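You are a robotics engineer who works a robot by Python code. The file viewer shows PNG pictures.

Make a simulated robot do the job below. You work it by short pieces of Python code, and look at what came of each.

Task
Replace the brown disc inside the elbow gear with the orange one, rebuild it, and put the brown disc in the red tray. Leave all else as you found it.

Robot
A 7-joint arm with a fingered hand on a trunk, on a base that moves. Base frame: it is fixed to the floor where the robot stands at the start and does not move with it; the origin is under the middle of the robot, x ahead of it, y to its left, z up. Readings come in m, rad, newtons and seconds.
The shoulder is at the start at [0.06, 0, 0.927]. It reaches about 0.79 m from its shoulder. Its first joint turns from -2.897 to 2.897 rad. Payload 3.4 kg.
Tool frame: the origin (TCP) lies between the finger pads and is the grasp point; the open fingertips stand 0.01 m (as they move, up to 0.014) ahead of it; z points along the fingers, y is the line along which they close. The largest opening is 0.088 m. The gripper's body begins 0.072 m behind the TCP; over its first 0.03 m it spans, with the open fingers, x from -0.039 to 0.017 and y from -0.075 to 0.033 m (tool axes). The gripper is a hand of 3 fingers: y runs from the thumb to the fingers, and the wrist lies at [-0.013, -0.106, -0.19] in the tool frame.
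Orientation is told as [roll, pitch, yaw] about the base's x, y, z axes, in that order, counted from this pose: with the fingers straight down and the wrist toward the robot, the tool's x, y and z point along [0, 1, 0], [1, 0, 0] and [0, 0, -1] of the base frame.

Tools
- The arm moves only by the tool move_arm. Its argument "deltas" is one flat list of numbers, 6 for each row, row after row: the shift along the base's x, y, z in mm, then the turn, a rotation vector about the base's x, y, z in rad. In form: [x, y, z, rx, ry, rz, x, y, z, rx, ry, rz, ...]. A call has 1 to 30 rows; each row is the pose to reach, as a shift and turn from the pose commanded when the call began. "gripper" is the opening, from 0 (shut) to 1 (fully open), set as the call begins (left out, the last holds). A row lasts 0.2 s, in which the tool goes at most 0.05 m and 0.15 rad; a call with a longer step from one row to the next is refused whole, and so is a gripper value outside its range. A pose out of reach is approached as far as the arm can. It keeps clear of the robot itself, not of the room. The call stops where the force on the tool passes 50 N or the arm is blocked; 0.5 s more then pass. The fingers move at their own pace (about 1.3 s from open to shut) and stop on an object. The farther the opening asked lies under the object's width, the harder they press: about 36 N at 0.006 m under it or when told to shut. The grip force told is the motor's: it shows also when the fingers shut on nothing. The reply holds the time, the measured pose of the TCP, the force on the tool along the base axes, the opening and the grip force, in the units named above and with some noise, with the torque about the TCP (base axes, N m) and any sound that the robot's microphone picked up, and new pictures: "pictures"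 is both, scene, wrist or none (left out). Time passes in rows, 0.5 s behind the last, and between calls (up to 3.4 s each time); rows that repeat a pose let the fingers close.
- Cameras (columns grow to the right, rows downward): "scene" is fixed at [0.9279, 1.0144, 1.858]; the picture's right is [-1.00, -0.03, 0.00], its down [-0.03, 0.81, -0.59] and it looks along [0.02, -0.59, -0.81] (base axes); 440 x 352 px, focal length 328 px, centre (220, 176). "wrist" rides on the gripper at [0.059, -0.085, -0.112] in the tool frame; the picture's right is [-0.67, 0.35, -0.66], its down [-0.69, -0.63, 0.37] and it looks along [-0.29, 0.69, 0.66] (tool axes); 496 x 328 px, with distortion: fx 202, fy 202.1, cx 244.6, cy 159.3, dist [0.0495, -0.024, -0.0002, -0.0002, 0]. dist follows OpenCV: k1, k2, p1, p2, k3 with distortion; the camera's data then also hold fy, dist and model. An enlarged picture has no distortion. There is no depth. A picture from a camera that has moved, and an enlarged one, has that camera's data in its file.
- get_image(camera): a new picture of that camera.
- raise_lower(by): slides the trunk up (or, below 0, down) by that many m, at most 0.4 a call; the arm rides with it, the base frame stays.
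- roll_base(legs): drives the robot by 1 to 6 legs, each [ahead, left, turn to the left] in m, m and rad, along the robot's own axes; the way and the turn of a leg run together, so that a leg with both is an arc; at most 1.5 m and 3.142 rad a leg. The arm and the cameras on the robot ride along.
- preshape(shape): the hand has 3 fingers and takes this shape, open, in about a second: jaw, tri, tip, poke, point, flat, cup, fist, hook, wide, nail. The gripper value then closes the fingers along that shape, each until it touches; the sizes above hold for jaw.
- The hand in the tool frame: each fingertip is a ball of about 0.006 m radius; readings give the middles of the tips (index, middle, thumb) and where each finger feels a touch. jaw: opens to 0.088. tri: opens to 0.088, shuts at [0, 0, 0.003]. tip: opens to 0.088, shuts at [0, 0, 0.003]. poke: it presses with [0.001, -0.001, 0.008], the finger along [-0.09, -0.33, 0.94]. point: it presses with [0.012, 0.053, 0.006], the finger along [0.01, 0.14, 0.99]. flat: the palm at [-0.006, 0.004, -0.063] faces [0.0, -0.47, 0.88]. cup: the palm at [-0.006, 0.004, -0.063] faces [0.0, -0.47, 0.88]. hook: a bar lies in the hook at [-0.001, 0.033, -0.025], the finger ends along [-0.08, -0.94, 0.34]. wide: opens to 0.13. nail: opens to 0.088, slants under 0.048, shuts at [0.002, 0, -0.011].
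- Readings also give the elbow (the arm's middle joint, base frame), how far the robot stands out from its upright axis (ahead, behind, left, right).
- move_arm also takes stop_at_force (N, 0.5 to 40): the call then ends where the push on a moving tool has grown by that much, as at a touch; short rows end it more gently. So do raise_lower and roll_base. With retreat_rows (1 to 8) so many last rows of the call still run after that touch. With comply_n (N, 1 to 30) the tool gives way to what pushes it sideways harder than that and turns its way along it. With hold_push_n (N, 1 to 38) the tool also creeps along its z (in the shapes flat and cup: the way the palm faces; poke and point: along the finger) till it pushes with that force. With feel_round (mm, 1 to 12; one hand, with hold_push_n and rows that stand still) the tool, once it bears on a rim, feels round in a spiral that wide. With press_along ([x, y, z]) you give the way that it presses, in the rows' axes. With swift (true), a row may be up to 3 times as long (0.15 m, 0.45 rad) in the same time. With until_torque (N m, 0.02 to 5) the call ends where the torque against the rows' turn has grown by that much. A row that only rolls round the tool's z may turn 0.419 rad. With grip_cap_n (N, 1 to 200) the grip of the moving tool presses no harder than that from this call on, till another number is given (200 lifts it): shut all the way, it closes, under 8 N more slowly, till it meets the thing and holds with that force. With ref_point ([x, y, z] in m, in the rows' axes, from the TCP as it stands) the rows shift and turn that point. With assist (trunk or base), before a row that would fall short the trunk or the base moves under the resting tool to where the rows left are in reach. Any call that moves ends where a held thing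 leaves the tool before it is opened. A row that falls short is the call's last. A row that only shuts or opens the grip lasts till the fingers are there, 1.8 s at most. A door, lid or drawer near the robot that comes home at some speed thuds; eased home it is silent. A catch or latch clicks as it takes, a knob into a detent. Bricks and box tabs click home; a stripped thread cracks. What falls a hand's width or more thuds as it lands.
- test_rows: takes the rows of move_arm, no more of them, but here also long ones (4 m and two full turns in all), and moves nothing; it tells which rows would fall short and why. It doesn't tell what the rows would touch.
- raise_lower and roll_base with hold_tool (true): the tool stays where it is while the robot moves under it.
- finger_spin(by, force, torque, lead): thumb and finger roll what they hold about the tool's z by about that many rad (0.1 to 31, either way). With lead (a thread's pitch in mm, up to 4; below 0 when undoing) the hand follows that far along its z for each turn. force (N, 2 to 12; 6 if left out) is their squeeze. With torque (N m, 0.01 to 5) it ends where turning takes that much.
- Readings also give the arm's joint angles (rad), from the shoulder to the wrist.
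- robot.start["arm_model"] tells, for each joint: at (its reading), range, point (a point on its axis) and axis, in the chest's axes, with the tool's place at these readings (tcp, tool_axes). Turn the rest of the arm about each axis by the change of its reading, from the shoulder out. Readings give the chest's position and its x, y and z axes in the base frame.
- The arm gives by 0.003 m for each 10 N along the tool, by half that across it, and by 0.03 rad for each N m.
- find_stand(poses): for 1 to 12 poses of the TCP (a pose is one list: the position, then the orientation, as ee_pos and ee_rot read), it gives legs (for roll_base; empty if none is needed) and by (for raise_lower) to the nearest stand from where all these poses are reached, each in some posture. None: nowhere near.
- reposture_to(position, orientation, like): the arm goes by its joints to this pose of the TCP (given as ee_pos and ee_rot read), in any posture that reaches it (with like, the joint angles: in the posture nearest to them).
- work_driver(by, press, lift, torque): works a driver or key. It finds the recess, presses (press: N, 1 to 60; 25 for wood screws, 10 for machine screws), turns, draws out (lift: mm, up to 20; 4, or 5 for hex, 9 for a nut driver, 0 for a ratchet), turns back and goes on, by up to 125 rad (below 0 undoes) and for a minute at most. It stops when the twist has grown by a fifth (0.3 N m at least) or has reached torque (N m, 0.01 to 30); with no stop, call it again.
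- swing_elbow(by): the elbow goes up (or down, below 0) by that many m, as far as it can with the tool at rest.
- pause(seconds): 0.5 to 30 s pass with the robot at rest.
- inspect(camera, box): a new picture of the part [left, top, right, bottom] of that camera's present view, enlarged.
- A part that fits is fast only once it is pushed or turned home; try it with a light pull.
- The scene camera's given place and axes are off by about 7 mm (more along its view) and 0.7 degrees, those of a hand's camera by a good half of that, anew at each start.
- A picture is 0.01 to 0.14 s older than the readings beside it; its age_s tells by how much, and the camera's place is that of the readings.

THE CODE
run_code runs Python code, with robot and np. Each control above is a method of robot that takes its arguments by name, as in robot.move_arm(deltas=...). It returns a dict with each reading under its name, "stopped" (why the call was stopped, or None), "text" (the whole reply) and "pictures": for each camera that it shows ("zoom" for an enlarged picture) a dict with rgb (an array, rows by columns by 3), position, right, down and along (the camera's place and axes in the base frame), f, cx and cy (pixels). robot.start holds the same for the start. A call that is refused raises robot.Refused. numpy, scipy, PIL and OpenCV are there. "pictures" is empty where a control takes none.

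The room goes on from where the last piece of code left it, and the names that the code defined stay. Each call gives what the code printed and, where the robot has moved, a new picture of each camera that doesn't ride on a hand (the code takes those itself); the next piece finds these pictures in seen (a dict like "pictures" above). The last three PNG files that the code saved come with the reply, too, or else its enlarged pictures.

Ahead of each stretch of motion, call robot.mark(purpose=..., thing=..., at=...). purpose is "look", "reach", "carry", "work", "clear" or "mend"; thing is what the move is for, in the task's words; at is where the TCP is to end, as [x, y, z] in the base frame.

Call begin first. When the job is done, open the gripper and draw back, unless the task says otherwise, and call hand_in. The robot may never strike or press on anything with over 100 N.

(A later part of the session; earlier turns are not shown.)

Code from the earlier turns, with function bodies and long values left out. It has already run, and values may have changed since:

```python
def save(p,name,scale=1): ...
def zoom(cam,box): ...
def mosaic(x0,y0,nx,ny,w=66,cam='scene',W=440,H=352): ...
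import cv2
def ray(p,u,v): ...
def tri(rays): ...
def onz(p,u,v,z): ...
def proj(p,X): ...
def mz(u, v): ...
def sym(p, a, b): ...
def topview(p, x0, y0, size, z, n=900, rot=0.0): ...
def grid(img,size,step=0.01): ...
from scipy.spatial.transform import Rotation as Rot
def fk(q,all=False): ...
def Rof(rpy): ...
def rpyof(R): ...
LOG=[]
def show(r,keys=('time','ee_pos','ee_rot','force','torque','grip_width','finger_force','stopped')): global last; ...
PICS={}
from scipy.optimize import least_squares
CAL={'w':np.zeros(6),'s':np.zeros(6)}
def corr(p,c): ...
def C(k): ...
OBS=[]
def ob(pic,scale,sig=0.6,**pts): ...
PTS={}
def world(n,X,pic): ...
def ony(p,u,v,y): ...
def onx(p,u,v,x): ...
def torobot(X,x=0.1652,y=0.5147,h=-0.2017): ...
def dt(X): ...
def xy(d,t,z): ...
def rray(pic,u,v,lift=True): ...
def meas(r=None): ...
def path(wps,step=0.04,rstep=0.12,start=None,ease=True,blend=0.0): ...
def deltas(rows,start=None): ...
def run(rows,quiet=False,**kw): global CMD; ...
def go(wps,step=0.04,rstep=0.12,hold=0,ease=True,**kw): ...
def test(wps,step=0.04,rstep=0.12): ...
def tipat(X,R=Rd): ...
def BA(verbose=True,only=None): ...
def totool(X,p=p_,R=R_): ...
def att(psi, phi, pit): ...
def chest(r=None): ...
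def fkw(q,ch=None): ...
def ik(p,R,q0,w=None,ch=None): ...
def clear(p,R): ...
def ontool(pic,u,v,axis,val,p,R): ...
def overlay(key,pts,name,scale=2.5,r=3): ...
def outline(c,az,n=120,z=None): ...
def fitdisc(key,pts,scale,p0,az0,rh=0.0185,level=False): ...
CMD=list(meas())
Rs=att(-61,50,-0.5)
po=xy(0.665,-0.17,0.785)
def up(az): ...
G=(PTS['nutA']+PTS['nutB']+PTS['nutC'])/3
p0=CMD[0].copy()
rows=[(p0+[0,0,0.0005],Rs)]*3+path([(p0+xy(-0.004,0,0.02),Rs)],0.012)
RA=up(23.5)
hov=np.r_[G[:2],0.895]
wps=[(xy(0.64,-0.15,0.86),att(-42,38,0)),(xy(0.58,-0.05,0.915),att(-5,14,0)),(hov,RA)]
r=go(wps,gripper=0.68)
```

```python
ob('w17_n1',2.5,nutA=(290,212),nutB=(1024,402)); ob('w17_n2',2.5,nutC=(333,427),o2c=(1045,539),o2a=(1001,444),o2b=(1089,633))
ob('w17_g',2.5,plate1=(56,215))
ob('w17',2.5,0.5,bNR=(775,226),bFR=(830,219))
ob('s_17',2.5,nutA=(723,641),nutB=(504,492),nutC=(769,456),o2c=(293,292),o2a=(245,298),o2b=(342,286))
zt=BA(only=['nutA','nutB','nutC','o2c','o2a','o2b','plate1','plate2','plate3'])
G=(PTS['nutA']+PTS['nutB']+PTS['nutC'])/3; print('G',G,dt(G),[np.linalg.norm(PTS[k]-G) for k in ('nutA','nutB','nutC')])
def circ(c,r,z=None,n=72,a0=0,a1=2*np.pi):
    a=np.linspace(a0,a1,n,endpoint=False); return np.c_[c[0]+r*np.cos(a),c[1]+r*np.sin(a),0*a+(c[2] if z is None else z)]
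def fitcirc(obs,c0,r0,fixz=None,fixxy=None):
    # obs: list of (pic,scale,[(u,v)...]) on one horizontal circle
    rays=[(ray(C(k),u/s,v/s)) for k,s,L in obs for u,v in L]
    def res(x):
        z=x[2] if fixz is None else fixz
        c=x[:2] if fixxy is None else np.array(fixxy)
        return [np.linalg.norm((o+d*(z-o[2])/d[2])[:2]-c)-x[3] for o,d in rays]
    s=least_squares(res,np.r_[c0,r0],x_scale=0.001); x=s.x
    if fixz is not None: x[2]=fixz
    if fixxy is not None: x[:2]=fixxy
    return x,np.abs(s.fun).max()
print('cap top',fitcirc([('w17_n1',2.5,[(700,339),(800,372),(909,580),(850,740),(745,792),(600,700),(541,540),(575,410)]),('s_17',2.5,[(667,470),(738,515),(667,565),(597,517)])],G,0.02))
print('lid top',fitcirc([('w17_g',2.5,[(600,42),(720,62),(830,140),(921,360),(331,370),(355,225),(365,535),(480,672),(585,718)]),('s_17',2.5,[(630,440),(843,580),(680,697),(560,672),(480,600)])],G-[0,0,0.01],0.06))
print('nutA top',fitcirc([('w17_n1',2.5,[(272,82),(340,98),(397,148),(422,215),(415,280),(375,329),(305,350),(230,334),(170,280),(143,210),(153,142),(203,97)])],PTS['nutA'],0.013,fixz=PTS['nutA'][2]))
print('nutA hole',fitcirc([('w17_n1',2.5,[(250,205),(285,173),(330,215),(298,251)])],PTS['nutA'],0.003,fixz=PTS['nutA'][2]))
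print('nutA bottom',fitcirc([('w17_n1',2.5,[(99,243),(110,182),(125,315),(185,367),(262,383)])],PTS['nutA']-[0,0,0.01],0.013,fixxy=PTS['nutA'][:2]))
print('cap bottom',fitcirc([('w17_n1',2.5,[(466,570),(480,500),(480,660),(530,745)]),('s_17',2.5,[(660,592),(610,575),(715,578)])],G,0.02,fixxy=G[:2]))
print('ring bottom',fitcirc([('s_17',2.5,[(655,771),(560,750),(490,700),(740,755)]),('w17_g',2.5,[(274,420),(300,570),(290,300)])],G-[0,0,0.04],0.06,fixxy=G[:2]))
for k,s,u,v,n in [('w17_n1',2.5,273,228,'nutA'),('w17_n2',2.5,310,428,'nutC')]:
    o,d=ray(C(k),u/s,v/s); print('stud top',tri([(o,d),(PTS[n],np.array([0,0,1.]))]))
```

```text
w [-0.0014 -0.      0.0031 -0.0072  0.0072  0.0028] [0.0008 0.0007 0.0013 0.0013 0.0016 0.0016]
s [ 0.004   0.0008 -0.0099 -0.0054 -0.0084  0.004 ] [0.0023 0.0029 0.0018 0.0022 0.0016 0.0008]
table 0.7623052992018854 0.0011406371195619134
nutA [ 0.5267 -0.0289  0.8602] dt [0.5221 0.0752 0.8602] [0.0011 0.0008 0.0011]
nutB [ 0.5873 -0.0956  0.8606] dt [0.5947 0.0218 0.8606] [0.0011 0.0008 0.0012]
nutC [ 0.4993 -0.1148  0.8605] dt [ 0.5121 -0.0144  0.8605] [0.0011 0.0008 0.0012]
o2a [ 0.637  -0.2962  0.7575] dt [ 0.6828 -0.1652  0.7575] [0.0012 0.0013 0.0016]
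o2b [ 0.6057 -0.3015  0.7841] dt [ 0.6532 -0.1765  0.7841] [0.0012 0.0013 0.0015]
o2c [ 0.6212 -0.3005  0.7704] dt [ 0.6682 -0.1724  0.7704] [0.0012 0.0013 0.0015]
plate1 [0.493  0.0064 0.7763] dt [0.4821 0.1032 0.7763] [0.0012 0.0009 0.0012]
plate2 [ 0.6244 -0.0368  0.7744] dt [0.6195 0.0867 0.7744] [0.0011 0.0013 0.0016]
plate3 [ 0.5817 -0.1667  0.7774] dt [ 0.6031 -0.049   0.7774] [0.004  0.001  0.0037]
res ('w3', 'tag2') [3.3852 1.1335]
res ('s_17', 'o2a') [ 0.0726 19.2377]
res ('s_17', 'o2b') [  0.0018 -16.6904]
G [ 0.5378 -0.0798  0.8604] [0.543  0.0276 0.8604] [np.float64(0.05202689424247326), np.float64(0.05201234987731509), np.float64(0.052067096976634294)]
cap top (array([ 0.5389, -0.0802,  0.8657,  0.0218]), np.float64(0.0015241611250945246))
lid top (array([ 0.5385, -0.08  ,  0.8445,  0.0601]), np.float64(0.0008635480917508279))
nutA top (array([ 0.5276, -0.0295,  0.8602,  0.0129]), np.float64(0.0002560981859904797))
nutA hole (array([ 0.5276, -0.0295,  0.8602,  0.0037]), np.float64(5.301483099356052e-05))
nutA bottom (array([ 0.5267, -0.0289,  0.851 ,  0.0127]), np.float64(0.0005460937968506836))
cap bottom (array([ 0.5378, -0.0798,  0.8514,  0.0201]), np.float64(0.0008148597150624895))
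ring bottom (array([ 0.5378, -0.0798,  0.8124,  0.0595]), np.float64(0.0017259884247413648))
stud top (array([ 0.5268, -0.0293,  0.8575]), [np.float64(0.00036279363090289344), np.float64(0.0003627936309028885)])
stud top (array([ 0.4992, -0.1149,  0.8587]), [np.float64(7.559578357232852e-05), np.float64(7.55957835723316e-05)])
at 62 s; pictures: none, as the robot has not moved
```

```python
OBS[:]=[o for o in OBS if o[1] not in('o2a','o2b') and not (o[0]=='w3' and o[1]=='tag2')]
zt=BA(only=['nutA','nutB','nutC','o2c'])
G=(PTS['nutA']+PTS['nutB']+PTS['nutC'])/3+[0.0004,-0.0003,0]
pc=np.r_[G[:2],0.8625]
ERR=meas()[0]-CMD[0]
robot.mark(purpose='reach',thing='blue cap of the elbow gear',at=list(pc))
r=go([(pc-ERR*[0.5,0.5,0.7]+[0,0,0.012],RA),(pc-ERR*[0.5,0.5,0.7],RA)],0.01,gripper=0.6); print((meas()[0]-pc)*1000,r['fingertips'])
PICS['w18']=zoom('wrist',[150,120,330,270]); save(PICS['w18'],'a.png',2)
r=run([tuple(CMD)],gripper=0.0,grip_cap_n=20); print(r['fingertips'])
PICS['w19']=zoom('wrist',[150,120,330,270]); save(PICS['w19'],'b.png',2)
```

```text
w [-0.0014 -0.0001  0.0032 -0.0072  0.007   0.0029] [0.0008 0.0007 0.0013 0.0013 0.0016 0.0016]
s [ 0.0041  0.0008 -0.0099 -0.0054 -0.0085  0.0041] [0.0023 0.0029 0.0018 0.0022 0.0016 0.0008]
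table 0.7622020144232868 0.0011348579482661262
nutA [ 0.5268 -0.0289  0.8601] dt [0.5222 0.0753 0.8601] [0.0011 0.0008 0.0011]
nutB [ 0.5874 -0.0956  0.8606] dt [0.5947 0.0218 0.8606] [0.0011 0.0008 0.0012]
nutC [ 0.4993 -0.1148  0.8604] dt [ 0.5121 -0.0144  0.8604] [0.0011 0.0008 0.0012]
o2c [ 0.6213 -0.3005  0.7703] dt [ 0.6682 -0.1724  0.7703] [0.0012 0.0013 0.0015]
time: 63.8 | ee_pos: [0.5366, -0.0807, 0.863] | ee_rot: [0.004, -0.003, 0.214] | force: [0.0, -0.1, -0.2] | torque: [-0.03, 0.0, 0.05] | grip_width: 0.0538 | finger_force: 0.0 | stopped: None
    ["joints allow a turn about the tool's z of: [3.142, -2.967]"]
    err mm [-2.3171 -0.7368 -1.04  ] rot [ 0.0045 -0.0021  0.0019] chest z 1.0285
[-1.6269 -0.6295  0.5   ] [[-0.0003, 0.0317, 0.0037], [-0.0069, -0.0025, -0.0387], [-0.0004, -0.0331, 0.0027]]
time: 65.2 | ee_pos: [0.5366, -0.0802, 0.8627] | ee_rot: [0.004, -0.003, 0.214] | force: [0.3, -0.9, -0.4] | torque: [0.0, -0.01, -0.04] | grip_width: 0.038 | finger_force: 19.8 | stopped: None
    ['mean force: [0.16, -0.08, -0.03]', 'touch: [[0.0012, 0.0234, 0.0036], -, [0.0009, -0.0191, 0.0019]]', "joints allow a turn about the tool's z of: [3.142, -2.967]"]
    err mm [-2.3171 -0.2368 -1.34  ] rot [ 0.0045 -0.0021  0.0019] chest z 1.0285
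[[-0.0001, 0.0272, 0.0031], [-0.0065, -0.0028, -0.042], [-0.0002, -0.0233, 0.0023]]
at 65 s; pictures: scene, a.png, b.png
```

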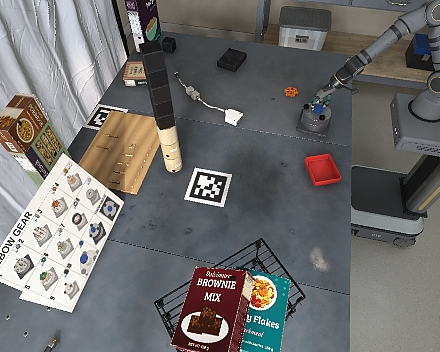

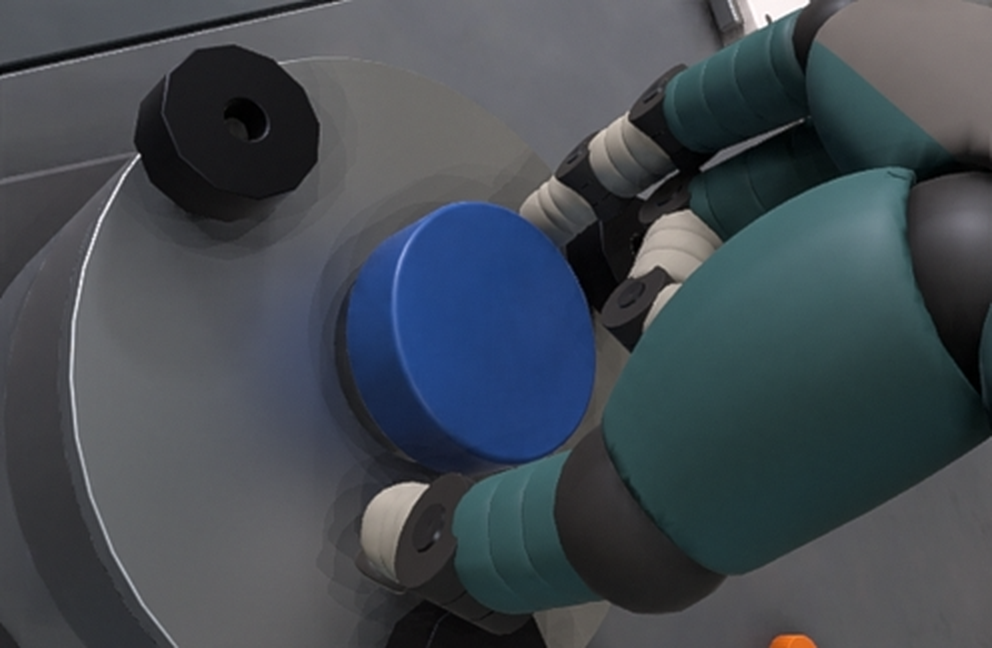

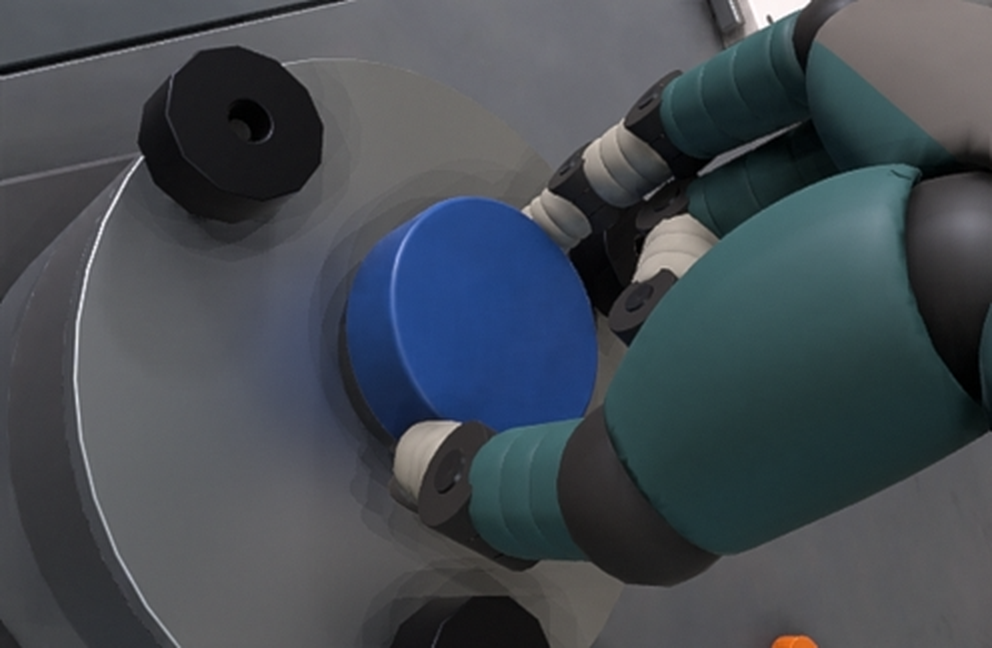

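```python
REC={}
REC['cap_grasp']=dict(cmd=[CMD[0].copy(),CMD[1].copy()],meas=meas(),tips=last['fingertips'])
robot.mark(purpose='work',thing='blue cap of the elbow gear',at=list(CMD[0]+[0,0,0.02]))
r=go([(CMD[0]+[0,0,0.02],RA)],0.003,stop_at_force=22); print(r['fingertips'])
PICS['w20']=zoom('wrist',[150,120,330,270]); save(PICS['w20'],'a.png',2.5)
PICS['s_20']=zoom('scene',[285,85,350,137]); save(PICS['s_20'],'b.png',2.5)
```

```text
time: 67.2 | ee_pos: [0.5388, -0.0809, 0.8826] | ee_rot: [0.002, -0.001, 0.214] | force: [-0.2, 0.2, 0.0] | torque: [-0.01, -0.03, 0.01] | grip_width: 0.035 | finger_force: 20.1 | stopped: None
    ['touch: [[0.0005, 0.0239, 0.0027], -, [-0.0005, -0.0187, 0.0026]]', "joints allow a turn about the tool's z of: [3.142, -2.443]", 'heard: pop']
    err mm [-0.1171 -0.9368 -1.44  ] rot [ 0.0022 -0.0006  0.0018] chest z 1.0285
[[-0.0001, 0.0272, 0.0031], [-0.0071, -0.0018, -0.0494], [0.0004, -0.0221, 0.0024]]
at 67 s; pictures: scene, a.png, b.png
```

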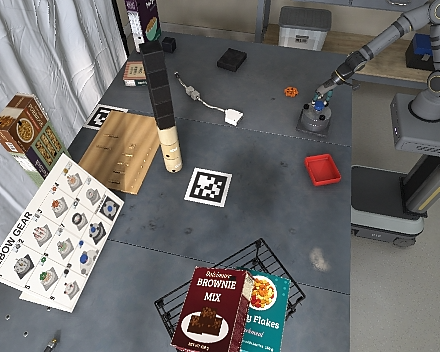

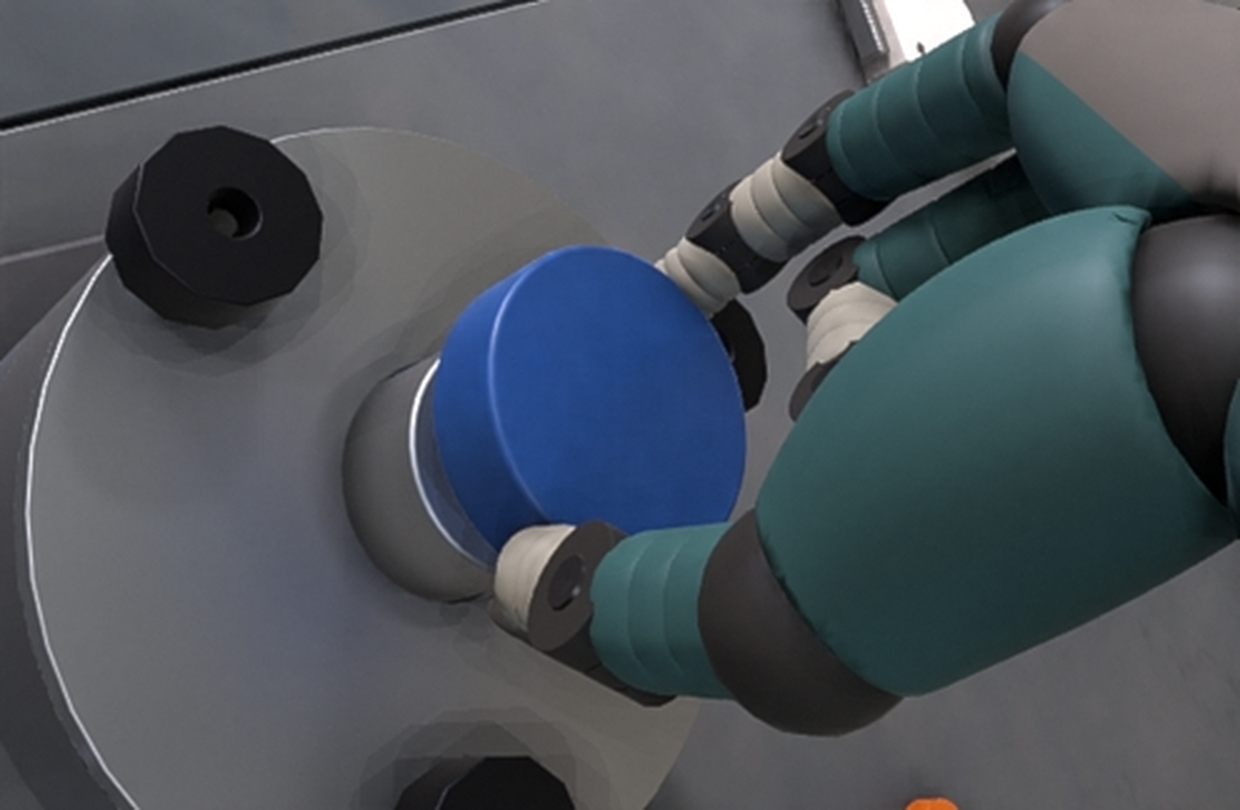

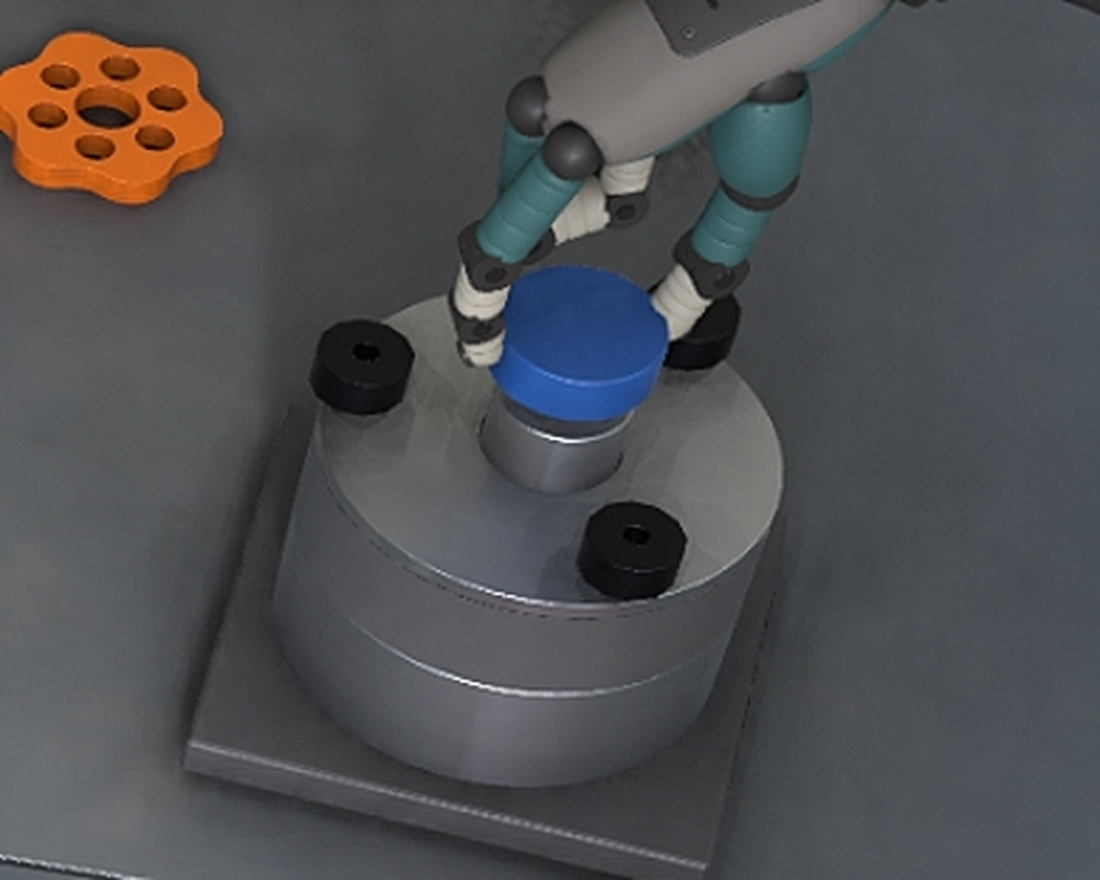

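```python
def carry(dest,R,zsafe,step=0.04,over=0.008,**kw):
    p0=CMD[0]; dest=np.array(dest,float); v=dest-p0; v[2]=0; L=np.linalg.norm(v); u=v/L
    wps=[]
    if zsafe-p0[2]>0.012: wps.append((np.r_[p0[:2],zsafe-0.008],CMD[1]))
    wps+=[(np.r_[(p0+u*min(0.015,L/3))[:2],max(zsafe,p0[2])],CMD[1]),(np.r_[(dest-u*min(0.02,L/3))[:2],zsafe],R)]
    if zsafe-dest[2]-over>0.03: wps.append((np.r_[dest[:2],zsafe-0.022],R))
    wps.append((dest+[0,0,over],R))
    return go(wps,step,**kw)
def touch(dz,f=3,step=0.003,**kw):
    return go([(CMD[0]+[0,0,-dz],CMD[1])],step,ease=False,stop_at_force=f,**kw)
def release(g,wps,nhold=2,step=0.04,**kw):
    p0,R=CMD[0].copy(),CMD[1]
    rows=[(p0,R)]*nhold+[(p0+[0,0,0.004],R)]+path(wps,step,start=(p0+[0,0,0.004],R))
    return run(rows,gripper=g,**kw)
dest=xy(0.66,0.195,0.772)
robot.mark(purpose='carry',thing='blue cap of the elbow gear',at=list(dest))
r=carry(dest,RA,0.888)
r=touch(0.014); REC['cap_table']=dict(meas=meas(),tips=r['fingertips']); print(dt(r['ee_pos']))
PICS['w21']=zoom('wrist',[150,120,330,270]); save(PICS['w21'],'a.png',2)
```

```text
time: 69.6 | ee_pos: [0.6855, 0.0616, 0.7777] | ee_rot: [0.002, -0.001, 0.213] | force: [0.0, -0.9, -0.1] | torque: [0.01, -0.01, 0.01] | grip_width: 0.0349 | finger_force: 19.8 | stopped: None
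    ['touch: [[0.0007, 0.0231, 0.0031], -, [0.0002, -0.0195, 0.0023]]', "joints allow a turn about the tool's z of: [1.047, -0.873]"]
    err mm [ 0.0369  0.2377 -2.3   ] rot [ 0.0022 -0.0006  0.0008] chest z 1.0285
time: 71.0 | ee_pos: [0.6867, 0.0621, 0.7723] | ee_rot: [0.002, -0.001, 0.213] | force: [0.4, -0.7, 1.0] | torque: [0.0, 0.01, -0.03] | grip_width: 0.0348 | finger_force: 19.6 | stopped: stopped in row 5: the force on the tool changed by as much as was asked; the commanded pose now lies on the row's line, as far along as the tool got
    ['touch: [[-0.0001, 0.024, 0.0029], -, [0.0, -0.0195, 0.0018]]', "joints allow a turn about the tool's z of: [1.047, -0.873]", "stopped in row 5: the force on the tool changed by as much as was asked; the commanded pose now lies on the row's line, as far along as the tool got"]
[0.6611 0.196  0.7723]
at 71 s; pictures: scene, a.png
```

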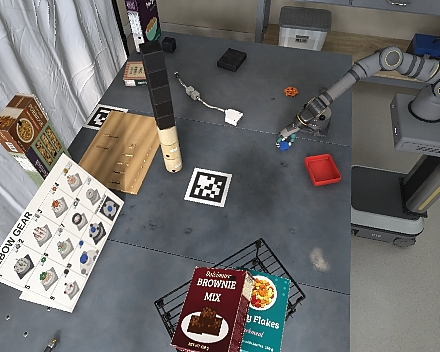

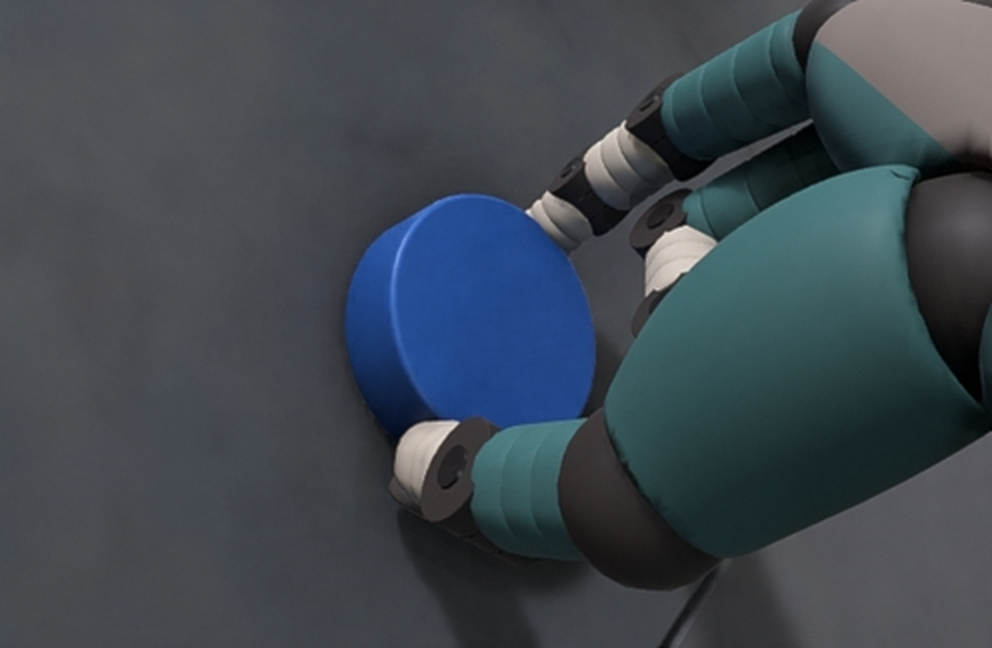

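```python
NUT={k:PTS['nut'+k]+[0.0004,-0.0003,0] for k in 'ABC'}
robot.mark(purpose='clear',thing='blue cap of the elbow gear',at=list(CMD[0]+[0,0,0.03]))
p0=CMD[0].copy()
r=release(0.6,[(p0+[0,0,0.03],RA)],step=0.03)
robot.mark(purpose='reach',thing='left thumb nut of the elbow gear',at=[*NUT['A'][:2],0.8585])
r=go([(xy(0.63,0.17,0.868),RA),(xy(0.56,0.105,0.888),RA),(np.r_[NUT['A'][:2],0.878],RA)],gripper=0.44); print(r['fingertips'])
PICS['w22']=zoom('wrist',[170,140,310,240]); save(PICS['w22'],'a.png',2)
def intool(key,u,v,z,scale=2):
    p,R=meas(); X=onz(C(key),u/scale,v/scale,z); return X,R.T@(X-p)
print(proj(C('w22'),NUT['A'])*2)
```

```text
time: 73.5 | ee_pos: [0.6867, 0.0615, 0.8008] | ee_rot: [0.002, -0.001, 0.213] | force: [-0.8, -0.8, 0.5] | torque: [0.02, -0.01, 0.01] | grip_width: 0.0535 | finger_force: 0.1 | stopped: None
    ["joints allow a turn about the tool's z of: [1.047, -0.873]"]
    err mm [ 0.  -0.6 -1.5] rot [ 0.0022 -0.0006  0.0008] chest z 1.0279
time: 75.4 | ee_pos: [0.5251, -0.0292, 0.879] | ee_rot: [0.001, -0.005, 0.214] | force: [0.0, 0.6, -0.6] | torque: [0.03, -0.04, 0.0] | grip_width: 0.0385 | finger_force: 0.0 | stopped: None
    ["joints allow a turn about the tool's z of: [2.967, -3.142]"]
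    err mm [-2.0879  0.0225  1.    ] rot [ 0.002  -0.0047  0.0019] chest z 1.0289
[[-0.0001, 0.0249, 0.0032], [-0.007, -0.0035, -0.0386], [0.0002, -0.0259, 0.0035]]
[[395.5837 406.1447]]
at 75 s; pictures: scene, a.png
```

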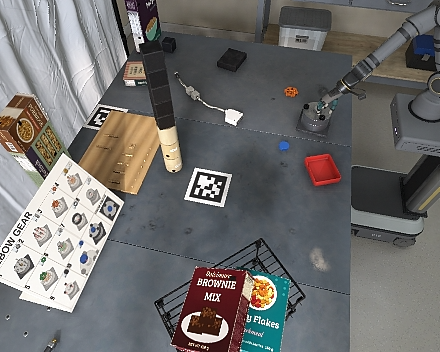

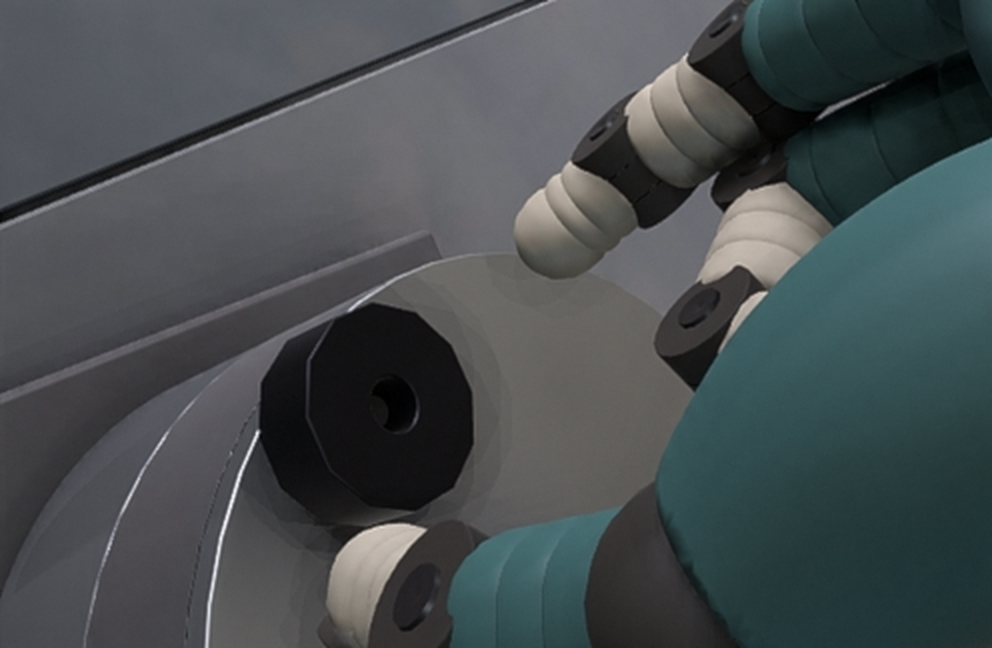

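```python
def descend(target,R,pre=0.007,step=0.01,fine=0.004,f=None,**kw):
    target=np.array(target,float)
    e=meas()[0]-CMD[0]
    r=go([(target+[0,0,pre]-e*0.7,R)],step,**kw)
    p,Rm=meas(); e=p-CMD[0]; Rc=(R@Rm.T)@CMD[1]
    if Rot.from_matrix(R@Rm.T).magnitude()<0.004: Rc=CMD[1]
    r=go([(target-e,Rc)],fine,ease=False,**({'stop_at_force':f} if f else {}))
    print('    off target mm',(meas()[0]-target)*1000); return r
def show(r,keys=('time','ee_pos','ee_rot','force','grip_width','finger_force','stopped')):
    global last
    last=r; LOG.append({k:v for k,v in r.items() if k!='pictures'})
    print(' | '.join(f"{k[:6]}: {str(r.get(k))[:60]}" for k in keys))
    extra=[l for l in r['text'].split('\n') if not any(l.startswith(k) for k in ('time','ee_pos','ee_rot','force:','torque','grip_width','finger_force','shape','fingertips','joint','elbow','trunk travel','robot x','stands out','chest','stopped in row'))]
    if extra: print('   ',extra)
pA=np.r_[NUT['A'][:2],0.8587]
r=descend(pA,RA)
PICS['w23']=zoom('wrist',[170,140,310,240]); save(PICS['w23'],'a.png',1.5)
robot.mark(purpose='work',thing='left thumb nut of the elbow gear',at=list(pA+[0,0,0.001]))
r=robot.finger_spin(by=-6.28,force=8,lead=-1.0); show(r); print(r['text']); CMD=list(meas())
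PICS['w24']=zoom('wrist',[170,140,310,240]); save(PICS['w24'],'b.png',2)
```

```text
time: 76.3 | ee_pos: [0.5254, -0.0279, 0.865] | ee_rot: [0.002, -0.003, 0.213] | force: [0.1, -0.7, -0.9] | grip_w: 0.0386 | finger: 0.1 | stoppe: None
    err mm [-3.2495  1.3383  0.    ] rot [ 0.0026 -0.0025  0.0009] chest z 1.0289
time: 77.1 | ee_pos: [0.529, -0.0294, 0.857] | ee_rot: [0.004, -0.003, 0.213] | force: [-0.4, -0.5, -0.7] | grip_w: 0.0386 | finger: 0.0 | stoppe: None
    err mm [-1.4374  1.1609 -1.7   ] rot [ 0.0045 -0.0021  0.0009] chest z 1.0289
    off target mm [ 1.8121 -0.1775 -1.7   ]
time: 122.6 | ee_pos: [0.5282, -0.0266, 0.8611] | ee_rot: [-0.01, 0.001, 1.252] | force: [-0.8, -0.2, 0.6] | grip_w: 0.0324 | finger: 0.0 | stoppe: None
    ['mean force: [-0.15, 0.27, -0.3]', 'fingers rolled: -6.283', 'strokes: 5']
time: 122.6
ee_pos: [0.5282, -0.0266, 0.8611]
ee_rot: [-0.01, 0.001, 1.252]
force: [-0.8, -0.2, 0.6]
mean force: [-0.15, 0.27, -0.3]
torque: [0.0, -0.03, -0.02]
grip_width: 0.0324
finger_force: 0.0
shape: tip
fingertips: [[0.0005, 0.0222, 0.0021], [-0.0068, -0.0033, -0.0401], [-0.0001, -0.0228, 0.0037]]
joint angles: [0.728, 0.883, 1.023, 1.702, -0.127, 0.749, -1.326]
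elbow: [0.2313, -0.2134, 1.1824]
trunk travel left (down, up): [-0.503, 0.087]
robot x, y, heading: [0.0247, -0.0588, -0.19]
stands out: [0.536, 0.26, 0.27, 0.265]
chest position: [0.024, -0.0528, 1.0298]
chest axes: [[0.9822, -0.1877, 0.0001], [0.1877, 0.9822, -0.0004], [0.0, 0.0004, 1.0]]
fingers rolled: -6.283
strokes: 5
at 123 s; pictures: scene, a.png, b.png
```

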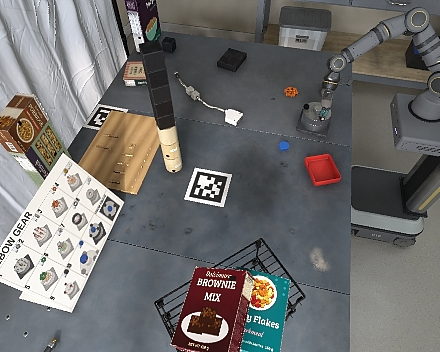

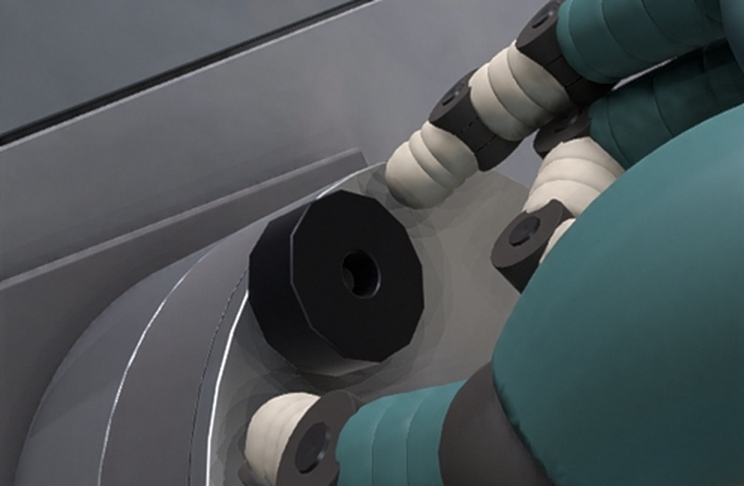

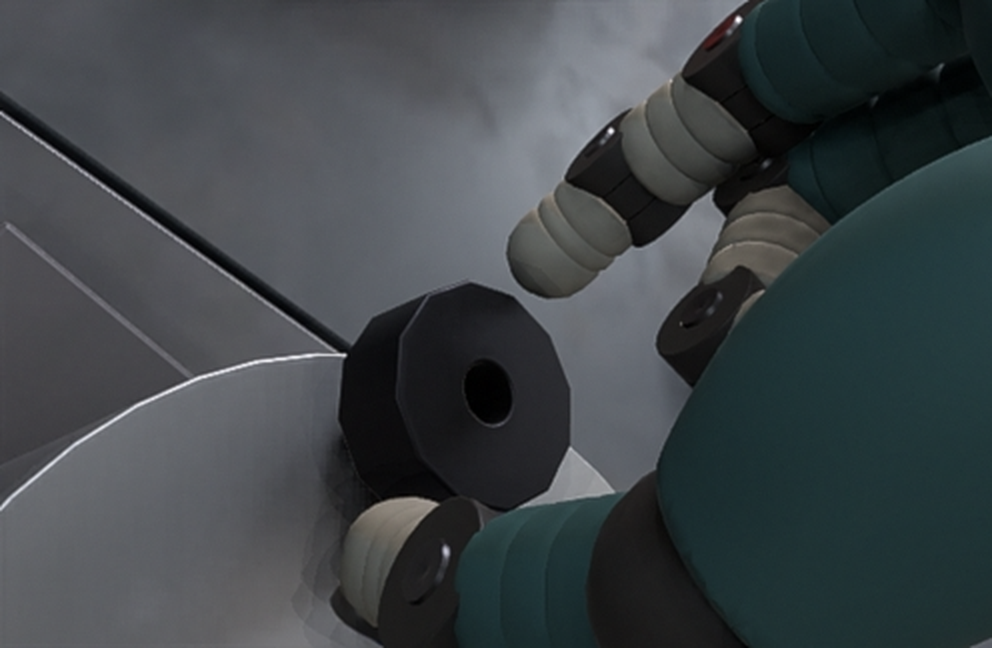

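```python
def onaxis(key,u,v,c,scale=2):
    X,e=tri([ray(C(key),u/scale,v/scale),(np.array(c,float),np.array([0,0,1.]))]); return X,2*e[0]
print('before',onaxis('w23',361,274,NUT['A'],1.5),onaxis('w22',395,403,NUT['A']))
print('after',onaxis('w24',488,392,NUT['A']))
PICS['s_24']=zoom('scene',[296,92,336,124]); save(PICS['s_24'],'b.png',2)
PICS['w24_all']=robot.get_image(camera='wrist')['pictures']['wrist']; save(PICS['w24_all'],'a.png',2)
print(proj(C('s_24'),np.array([PTS['nutA'],PTS['nutA']+[0,0,0.002],PTS['nutB'],PTS['nutC']]))*2)
```

```text
before (array([ 0.5272, -0.0291,  0.8586]), np.float64(0.00032169610181788654)) (array([ 0.5273, -0.029 ,  0.8602]), np.float64(0.00037619862871998873))
after (array([ 0.5275, -0.0297,  0.8646]), np.float64(0.0012747831085174197))
[[584.4395 543.018 ]
 [586.9329 535.5625]
 [233.5373 302.7063]
 [658.9499 245.6209]]
at 123 s; pictures: b.png, a.png
```

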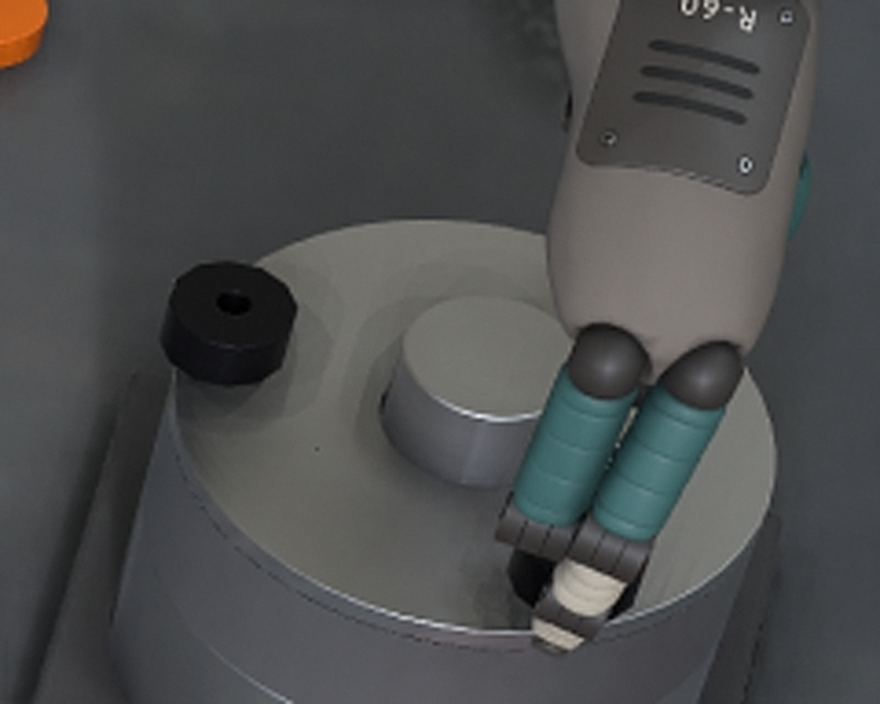

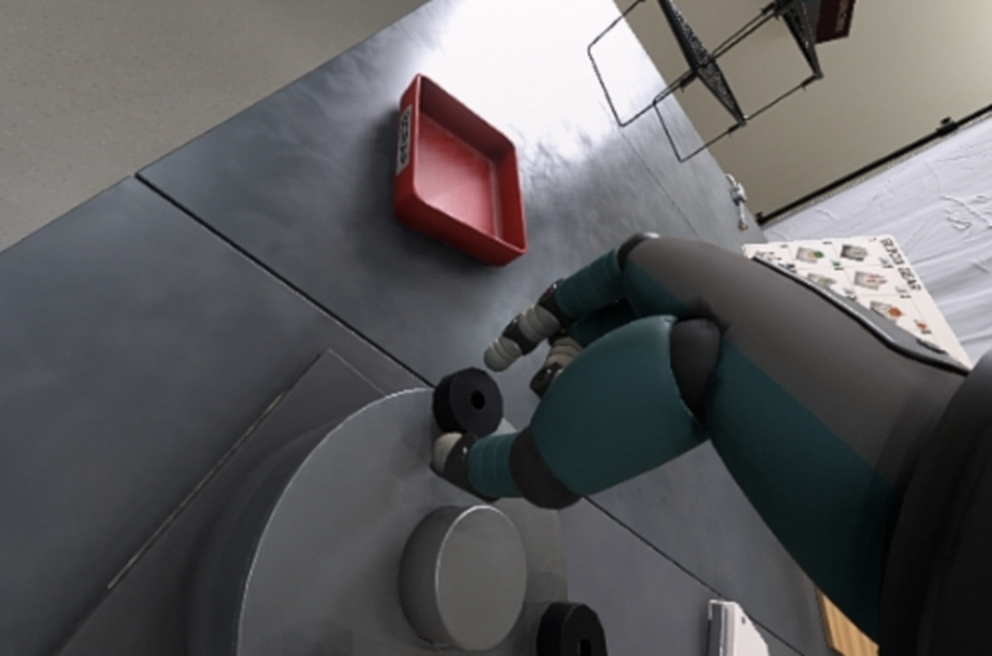

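```python
PICS['w24_g']=zoom('wrist',[100,165,330,328]); save(PICS['w24_g'],'a.png',2.5)
lidc=np.r_[G[:2],0.8445]
overlay('w24_g',[circ(lidc,0.06),circ(G,0.018,0.8625,36),[NUT['A'],NUT['A']+[0,0,.002],NUT['A']+[0,0,.004],NUT['B'],PTS['plate1']]],'a.png',2.5,2)
print('hub top',fitcirc([('s_24',2,[(480,296),(402,350),(440,405),(500,420),(540,411),(430,310)]),('w24_all',2,[(488,505),(527,580),(490,650),(438,580),(455,520),(450,630)])],G,0.018))
```

```text
hub top (array([ 0.5405, -0.0786,  0.8631,  0.0176]), np.float64(0.002173346340088797))
at 123 s; pictures: a.png
```

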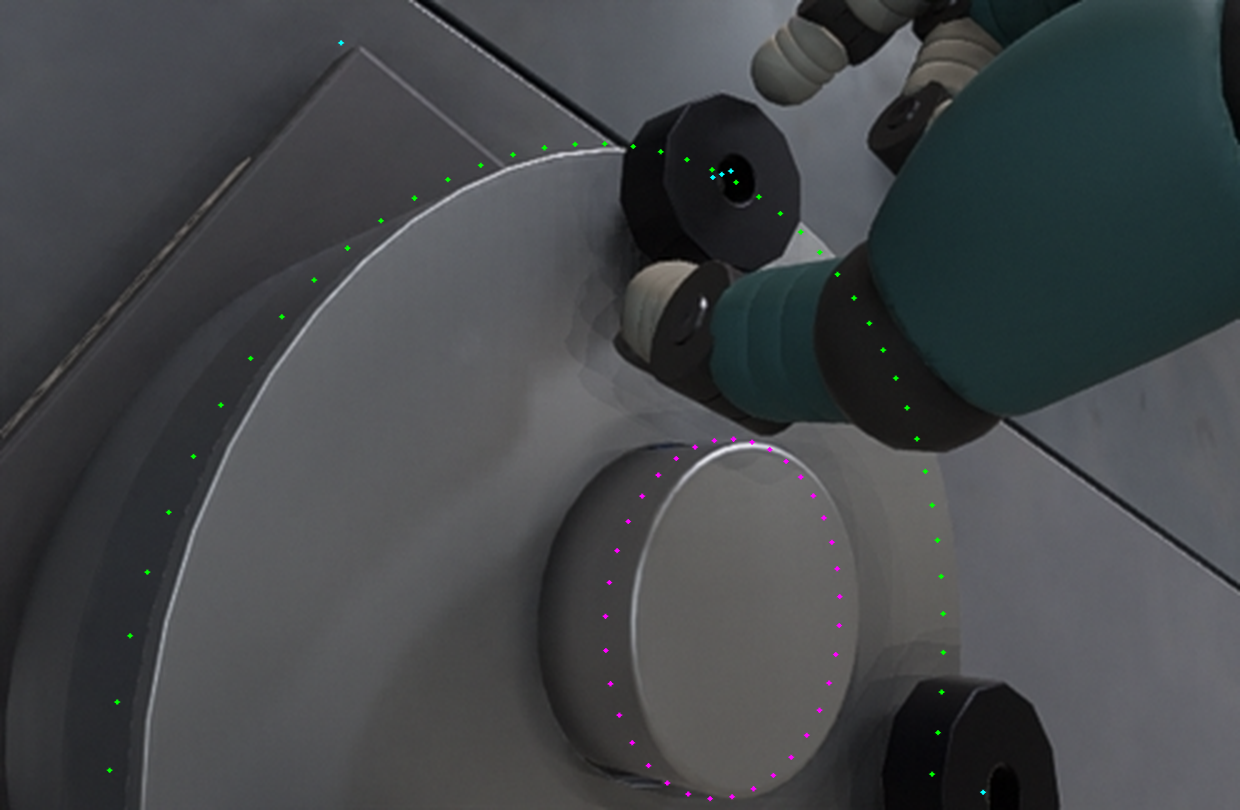

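```python
import time
t0=time.time()
robot.mark(purpose='work',thing='left thumb nut of the elbow gear',at=list(CMD[0]+[0,0,0.003]))
r=robot.finger_spin(by=-12.6,force=8,lead=-1.25); show(r); CMD=list(meas()); print(time.time()-t0,r['fingertips'])
PICS['w25']=zoom('wrist',[100,165,330,328]); save(PICS['w25'],'a.png',2)
PICS['s_25']=zoom('scene',[296,92,336,124]); save(PICS['s_25'],'b.png',1.5)
```

```text
time: 177.8 | ee_pos: [0.526, -0.0265, 0.8704] | ee_rot: [-0.003, 0.01, 2.228] | force: [-1.7, 0.0, -0.9] | grip_w: 0.0054 | finger: 3.8 | stoppe: the grip shut on nothing
    ['mean force: [-1.11, 0.97, 0.86]', 'touch: [[-0.0003, 0.0111, 0.0096], -, [0.0008, -0.0144, 0.0108]]', 'fingers rolled: -7.173', 'strokes: 6', 'stopped: the grip shut on nothing']
159.08068466186523 [[-0.0001, 0.0093, 0.0038], [-0.0063, -0.0029, -0.0465], [0.0002, -0.0119, 0.0035]]
at 178 s; pictures: scene, a.png, b.png
```

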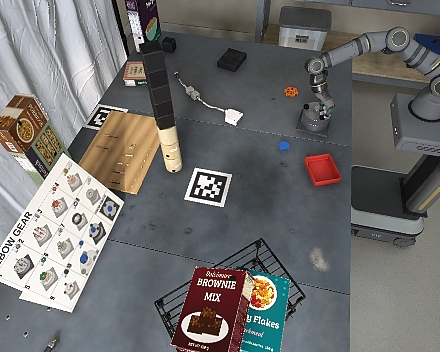

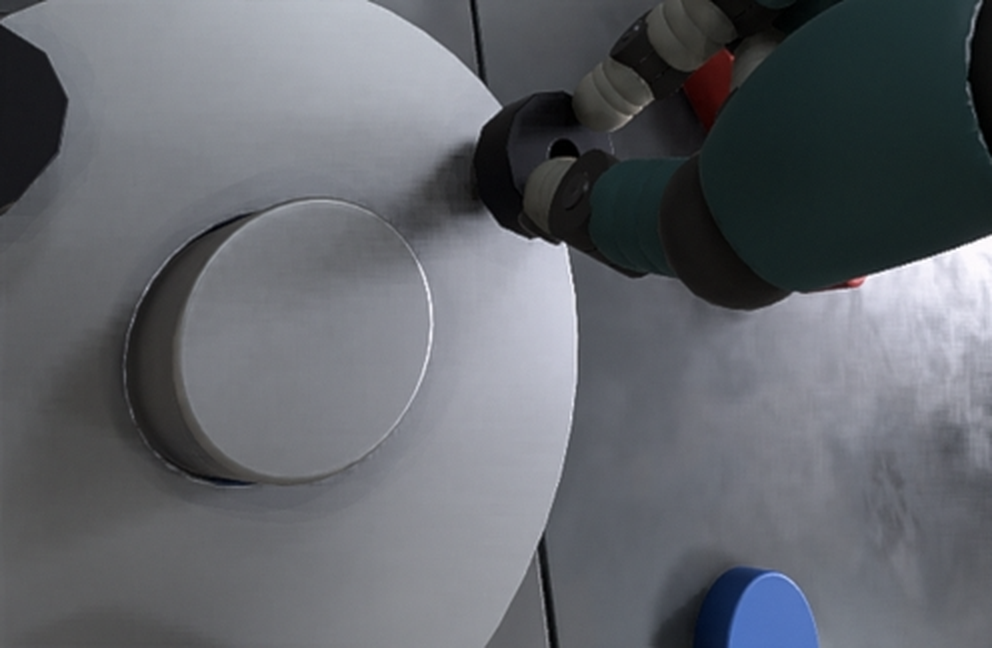

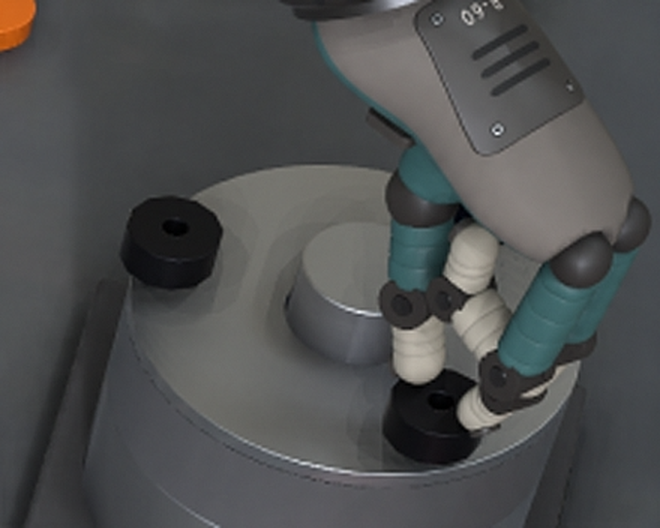

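```python
print(onaxis('s_25',441,400,PTS['nutA'],1.5),onaxis('s_25',176,227,PTS['nutB'],1.5))
def edgefit(key,circles,shift0=np.zeros(3),free=(0,1,2),pts=(),win=(6,3,2),verbose=False,thr=4):
    # circles: (centre xyz, r, a0, a1 [deg, base azimuth], sign); fits one shift of the model (=minus the camera's error)
    cam=C(key); g=cv2.GaussianBlur(np.asarray(cam['rgb']).astype(np.float32),(0,0),0.8)
    s=np.array(shift0,float)
    for w in win:
        M=[];T=[];N=[]
        for c,r,a0,a1 in circles:
            X=circ(c,r,n=max(8,int((a1-a0)/4)),a0=np.radians(a0),a1=np.radians(a1)); X2=circ(c,r,n=len(X),a0=np.radians(a0)+.01,a1=np.radians(a1)+.01)
            uv=proj(cam,X+s); t=proj(cam,X2+s)-uv; t/=np.linalg.norm(t,axis=1)[:,None]; n=np.c_[-t[:,1],t[:,0]]
            k=np.arange(-w,w+.01,0.25)
            for i in range(len(X)):
                q=uv[i]+k[:,None]*n[i]-0.5
                if q.min()<1 or q[:,0].max()>g.shape[1]-2 or q[:,1].max()>g.shape[0]-2: continue
                v=cv2.remap(g,q[:,0].astype(np.float32)[None],q[:,1].astype(np.float32)[None],cv2.INTER_LINEAR)[0]
                gr=np.linalg.norm(v[4:]-v[:-4],axis=1); j=gr.argmax()
                if gr[j]<thr or j==0 or j==len(gr)-1: continue
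                M.append(X[i]);T.append(uv[i]+k[j+2]*n[i]);N.append(n[i])
        M,T,N=map(np.array,(M,T,N))
        def res(x):
            ss=s.copy(); ss[list(free)]=x
            out=list(((proj(cam,M+ss)-T)*N).sum(1)) if len(M) else []
            for X,uv_ in pts: out+=list(3*(proj(cam,np.array(X)+ss)[0]-uv_))
            return np.array(out)
        f=least_squares(res,s[list(free)],loss='soft_l1',f_scale=0.5,x_scale=0.001); s[list(free)]=f.x
    if verbose: print(key,'n',len(M),'med',np.median(np.abs(f.fun)).round(2),'shift mm',s*1000)
    return s
VIEWS={'w17_g':(2.5,[(600,42),(720,62),(830,140),(921,360),(331,370),(355,225),(365,535),(480,672),(585,718)],{'nutA':(504,120),'nutB':(917,228),'nutC':(727,666),'plate1':(56,215)}),
'w20':(2.5,[(350,128),(470,150),(560,200),(28,500),(50,370),(100,268),(60,680),(130,800),(695,720),(660,795)],{'nutA':(236,212)}),
'w22':(2,[(500,254),(400,276),(620,282),(680,325),(208,620),(230,505),(255,438)],{'nutA':(395,403),'plate2':(430,235)}),
'w24_g':(2.5,[(600,149),(500,169),(365,262),(235,440),(165,630),(143,790),(820,243),(945,470),(960,630)],{'nutB':(1003,793),'plate1':(359,47)}),
'w25':(2,[(375,3),(440,42),(495,100),(572,275),(578,360),(560,480),(530,572),(490,642),(10,8)],{}),
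's_17':(2.5,[(630,440),(843,580),(680,697),(560,672),(480,600),(545,455),(820,520)],{'nutA':(723,641),'nutB':(504,492),'nutC':(769,456)})}
keys=list(VIEWS)
def res(x):
    zl,rl=x[:2]; out=[]
    for i,k in enumerate(keys):
        sc,rim,P=VIEWS[k]; s=x[2+3*i:5+3*i]; cam=C(k)
        for u,v in rim:
            X=onz(cam,u/sc,v/sc,zl+s[2])-s; out.append((np.linalg.norm(X[:2]-G0[:2])-rl)/(0.0002 if k[0]=='w' else 0.0004))
        for n,uv in P.items(): out+=list((proj(cam,PTS[n]+s)[0]-np.array(uv)/sc)/(0.5 if n[0]=='n' else 2))
        out+=list(s/0.004)
    return out
G0=(PTS['nutA']+PTS['nutB']+PTS['nutC'])/3
f=least_squares(res,np.r_[0.8445,0.06,np.zeros(3*len(keys))],loss='soft_l1',x_scale=0.001)
print('lid z,r',f.x[:2],np.abs(f.fun).max())
for i,k in enumerate(keys):
    s=f.x[2+3*i:5+3*i]; c=PICS[k]; print(k,'apparent shift mm',(s*1000).round(1),'view az',np.degrees(np.arctan2(c['along'][1],c['along'][0])).round())
```

```text
(array([ 0.5268, -0.0289,  0.8628]), np.float64(5.8084723788532724e-05)) (array([ 0.5873, -0.0955,  0.8606]), np.float64(0.00021362672738352913))
lid z,r [0.8445 0.0599] 6.273832857505712
w17_g apparent shift mm [ 0.5 -0.5  0.4] view az -10.0
w20 apparent shift mm [ 1.3 -0.4  0.6] view az -10.0
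w22 apparent shift mm [0.3 0.1 0.6] view az -10.0
w24_g apparent shift mm [ 3.1 -0.2  1.3] view az 49.0
w25 apparent shift mm [3.9 0.5 1.3] view az 105.0
s_17 apparent shift mm [0.  0.5 0.3] view az -88.0
at 178 s; pictures: none, as the robot has not moved
```

```python
CAMP=np.array([0.059,-0.085,-0.112])
def findlog(key):
    c=PICS[key]; best=min(LOG,key=lambda r:np.linalg.norm(np.array(r['ee_pos'])+Rof(r['ee_rot'])@CAMP-c['position'])); return best
rel=[]
for k in ['w17_n1','w22','w24','w25','w12','w20','w21']:
    r=findlog(k); p,R=meas(r); c=PICS[k]
    rel.append((R.T@(c['position']-p),R.T@np.array([c['right'],c['down'],c['along']]).T))
CP=np.mean([a for a,b in rel],0); CR=Rot.from_matrix([b for a,b in rel]).mean().as_matrix(); print(CP,np.std([a for a,b in rel],0))
def TC(key):
    # the picture's camera in the tool frame, with the fitted mounting error
    q=dict(PICS[key]); q['position']=CP; q['right'],q['down'],q['along']=CR.T; return corr(q,CAL['w'])
for k,sc,uv,rad,f in [('w22',2,(557,236),42,(-0.0001,0.0249,0.0032)),('w24',2,(552,254),44,(0.0005,0.0222,0.0021)),('w17_n1',2.5,(1030,236),54,(-0.0007,0.036,0.0038)),('w12',2.5,(570,150),30,(0.0013,0.0484,0.0021)),('w25',2,(603,99),31,(-0.0001,0.0093,0.0038)),('w12',2.5,(318,690),55,(0.0006,-0.0495,0.0008)),('w22',2,(375,572),46,(0.0002,-0.0259,0.0035))]:
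    o,d=ray(TC(k),uv[0]/sc,uv[1]/sc); f=np.array(f); L=(f-o)@d
    print(k,'seen minus read mm',((o+d*L-f)*1000).round(1),'ball r',(rad/sc/PICS[k]['f']*L*1000).round(1))
```

```text
[ 0.0588 -0.0846 -0.1127] [0.0005 0.0007 0.0012]
w22 seen minus read mm [-2.2 -0.2 -1. ] ball r 5.3
w24 seen minus read mm [-2.8 -1.  -0.6] ball r 5.5
w17_n1 seen minus read mm [-1.8  0.1 -1. ] ball r 5.4
w12 seen minus read mm [-2.6  0.5 -2. ] ball r 5.6
w25 seen minus read mm [-1.6  0.5 -1.3] ball r 5.9
w12 seen minus read mm [-1.9 -1.  -0.8] ball r 7.3
w22 seen minus read mm [-0.4  0.7 -0.5] ball r 4.9
at 178 s; pictures: none, as the robot has not moved
```

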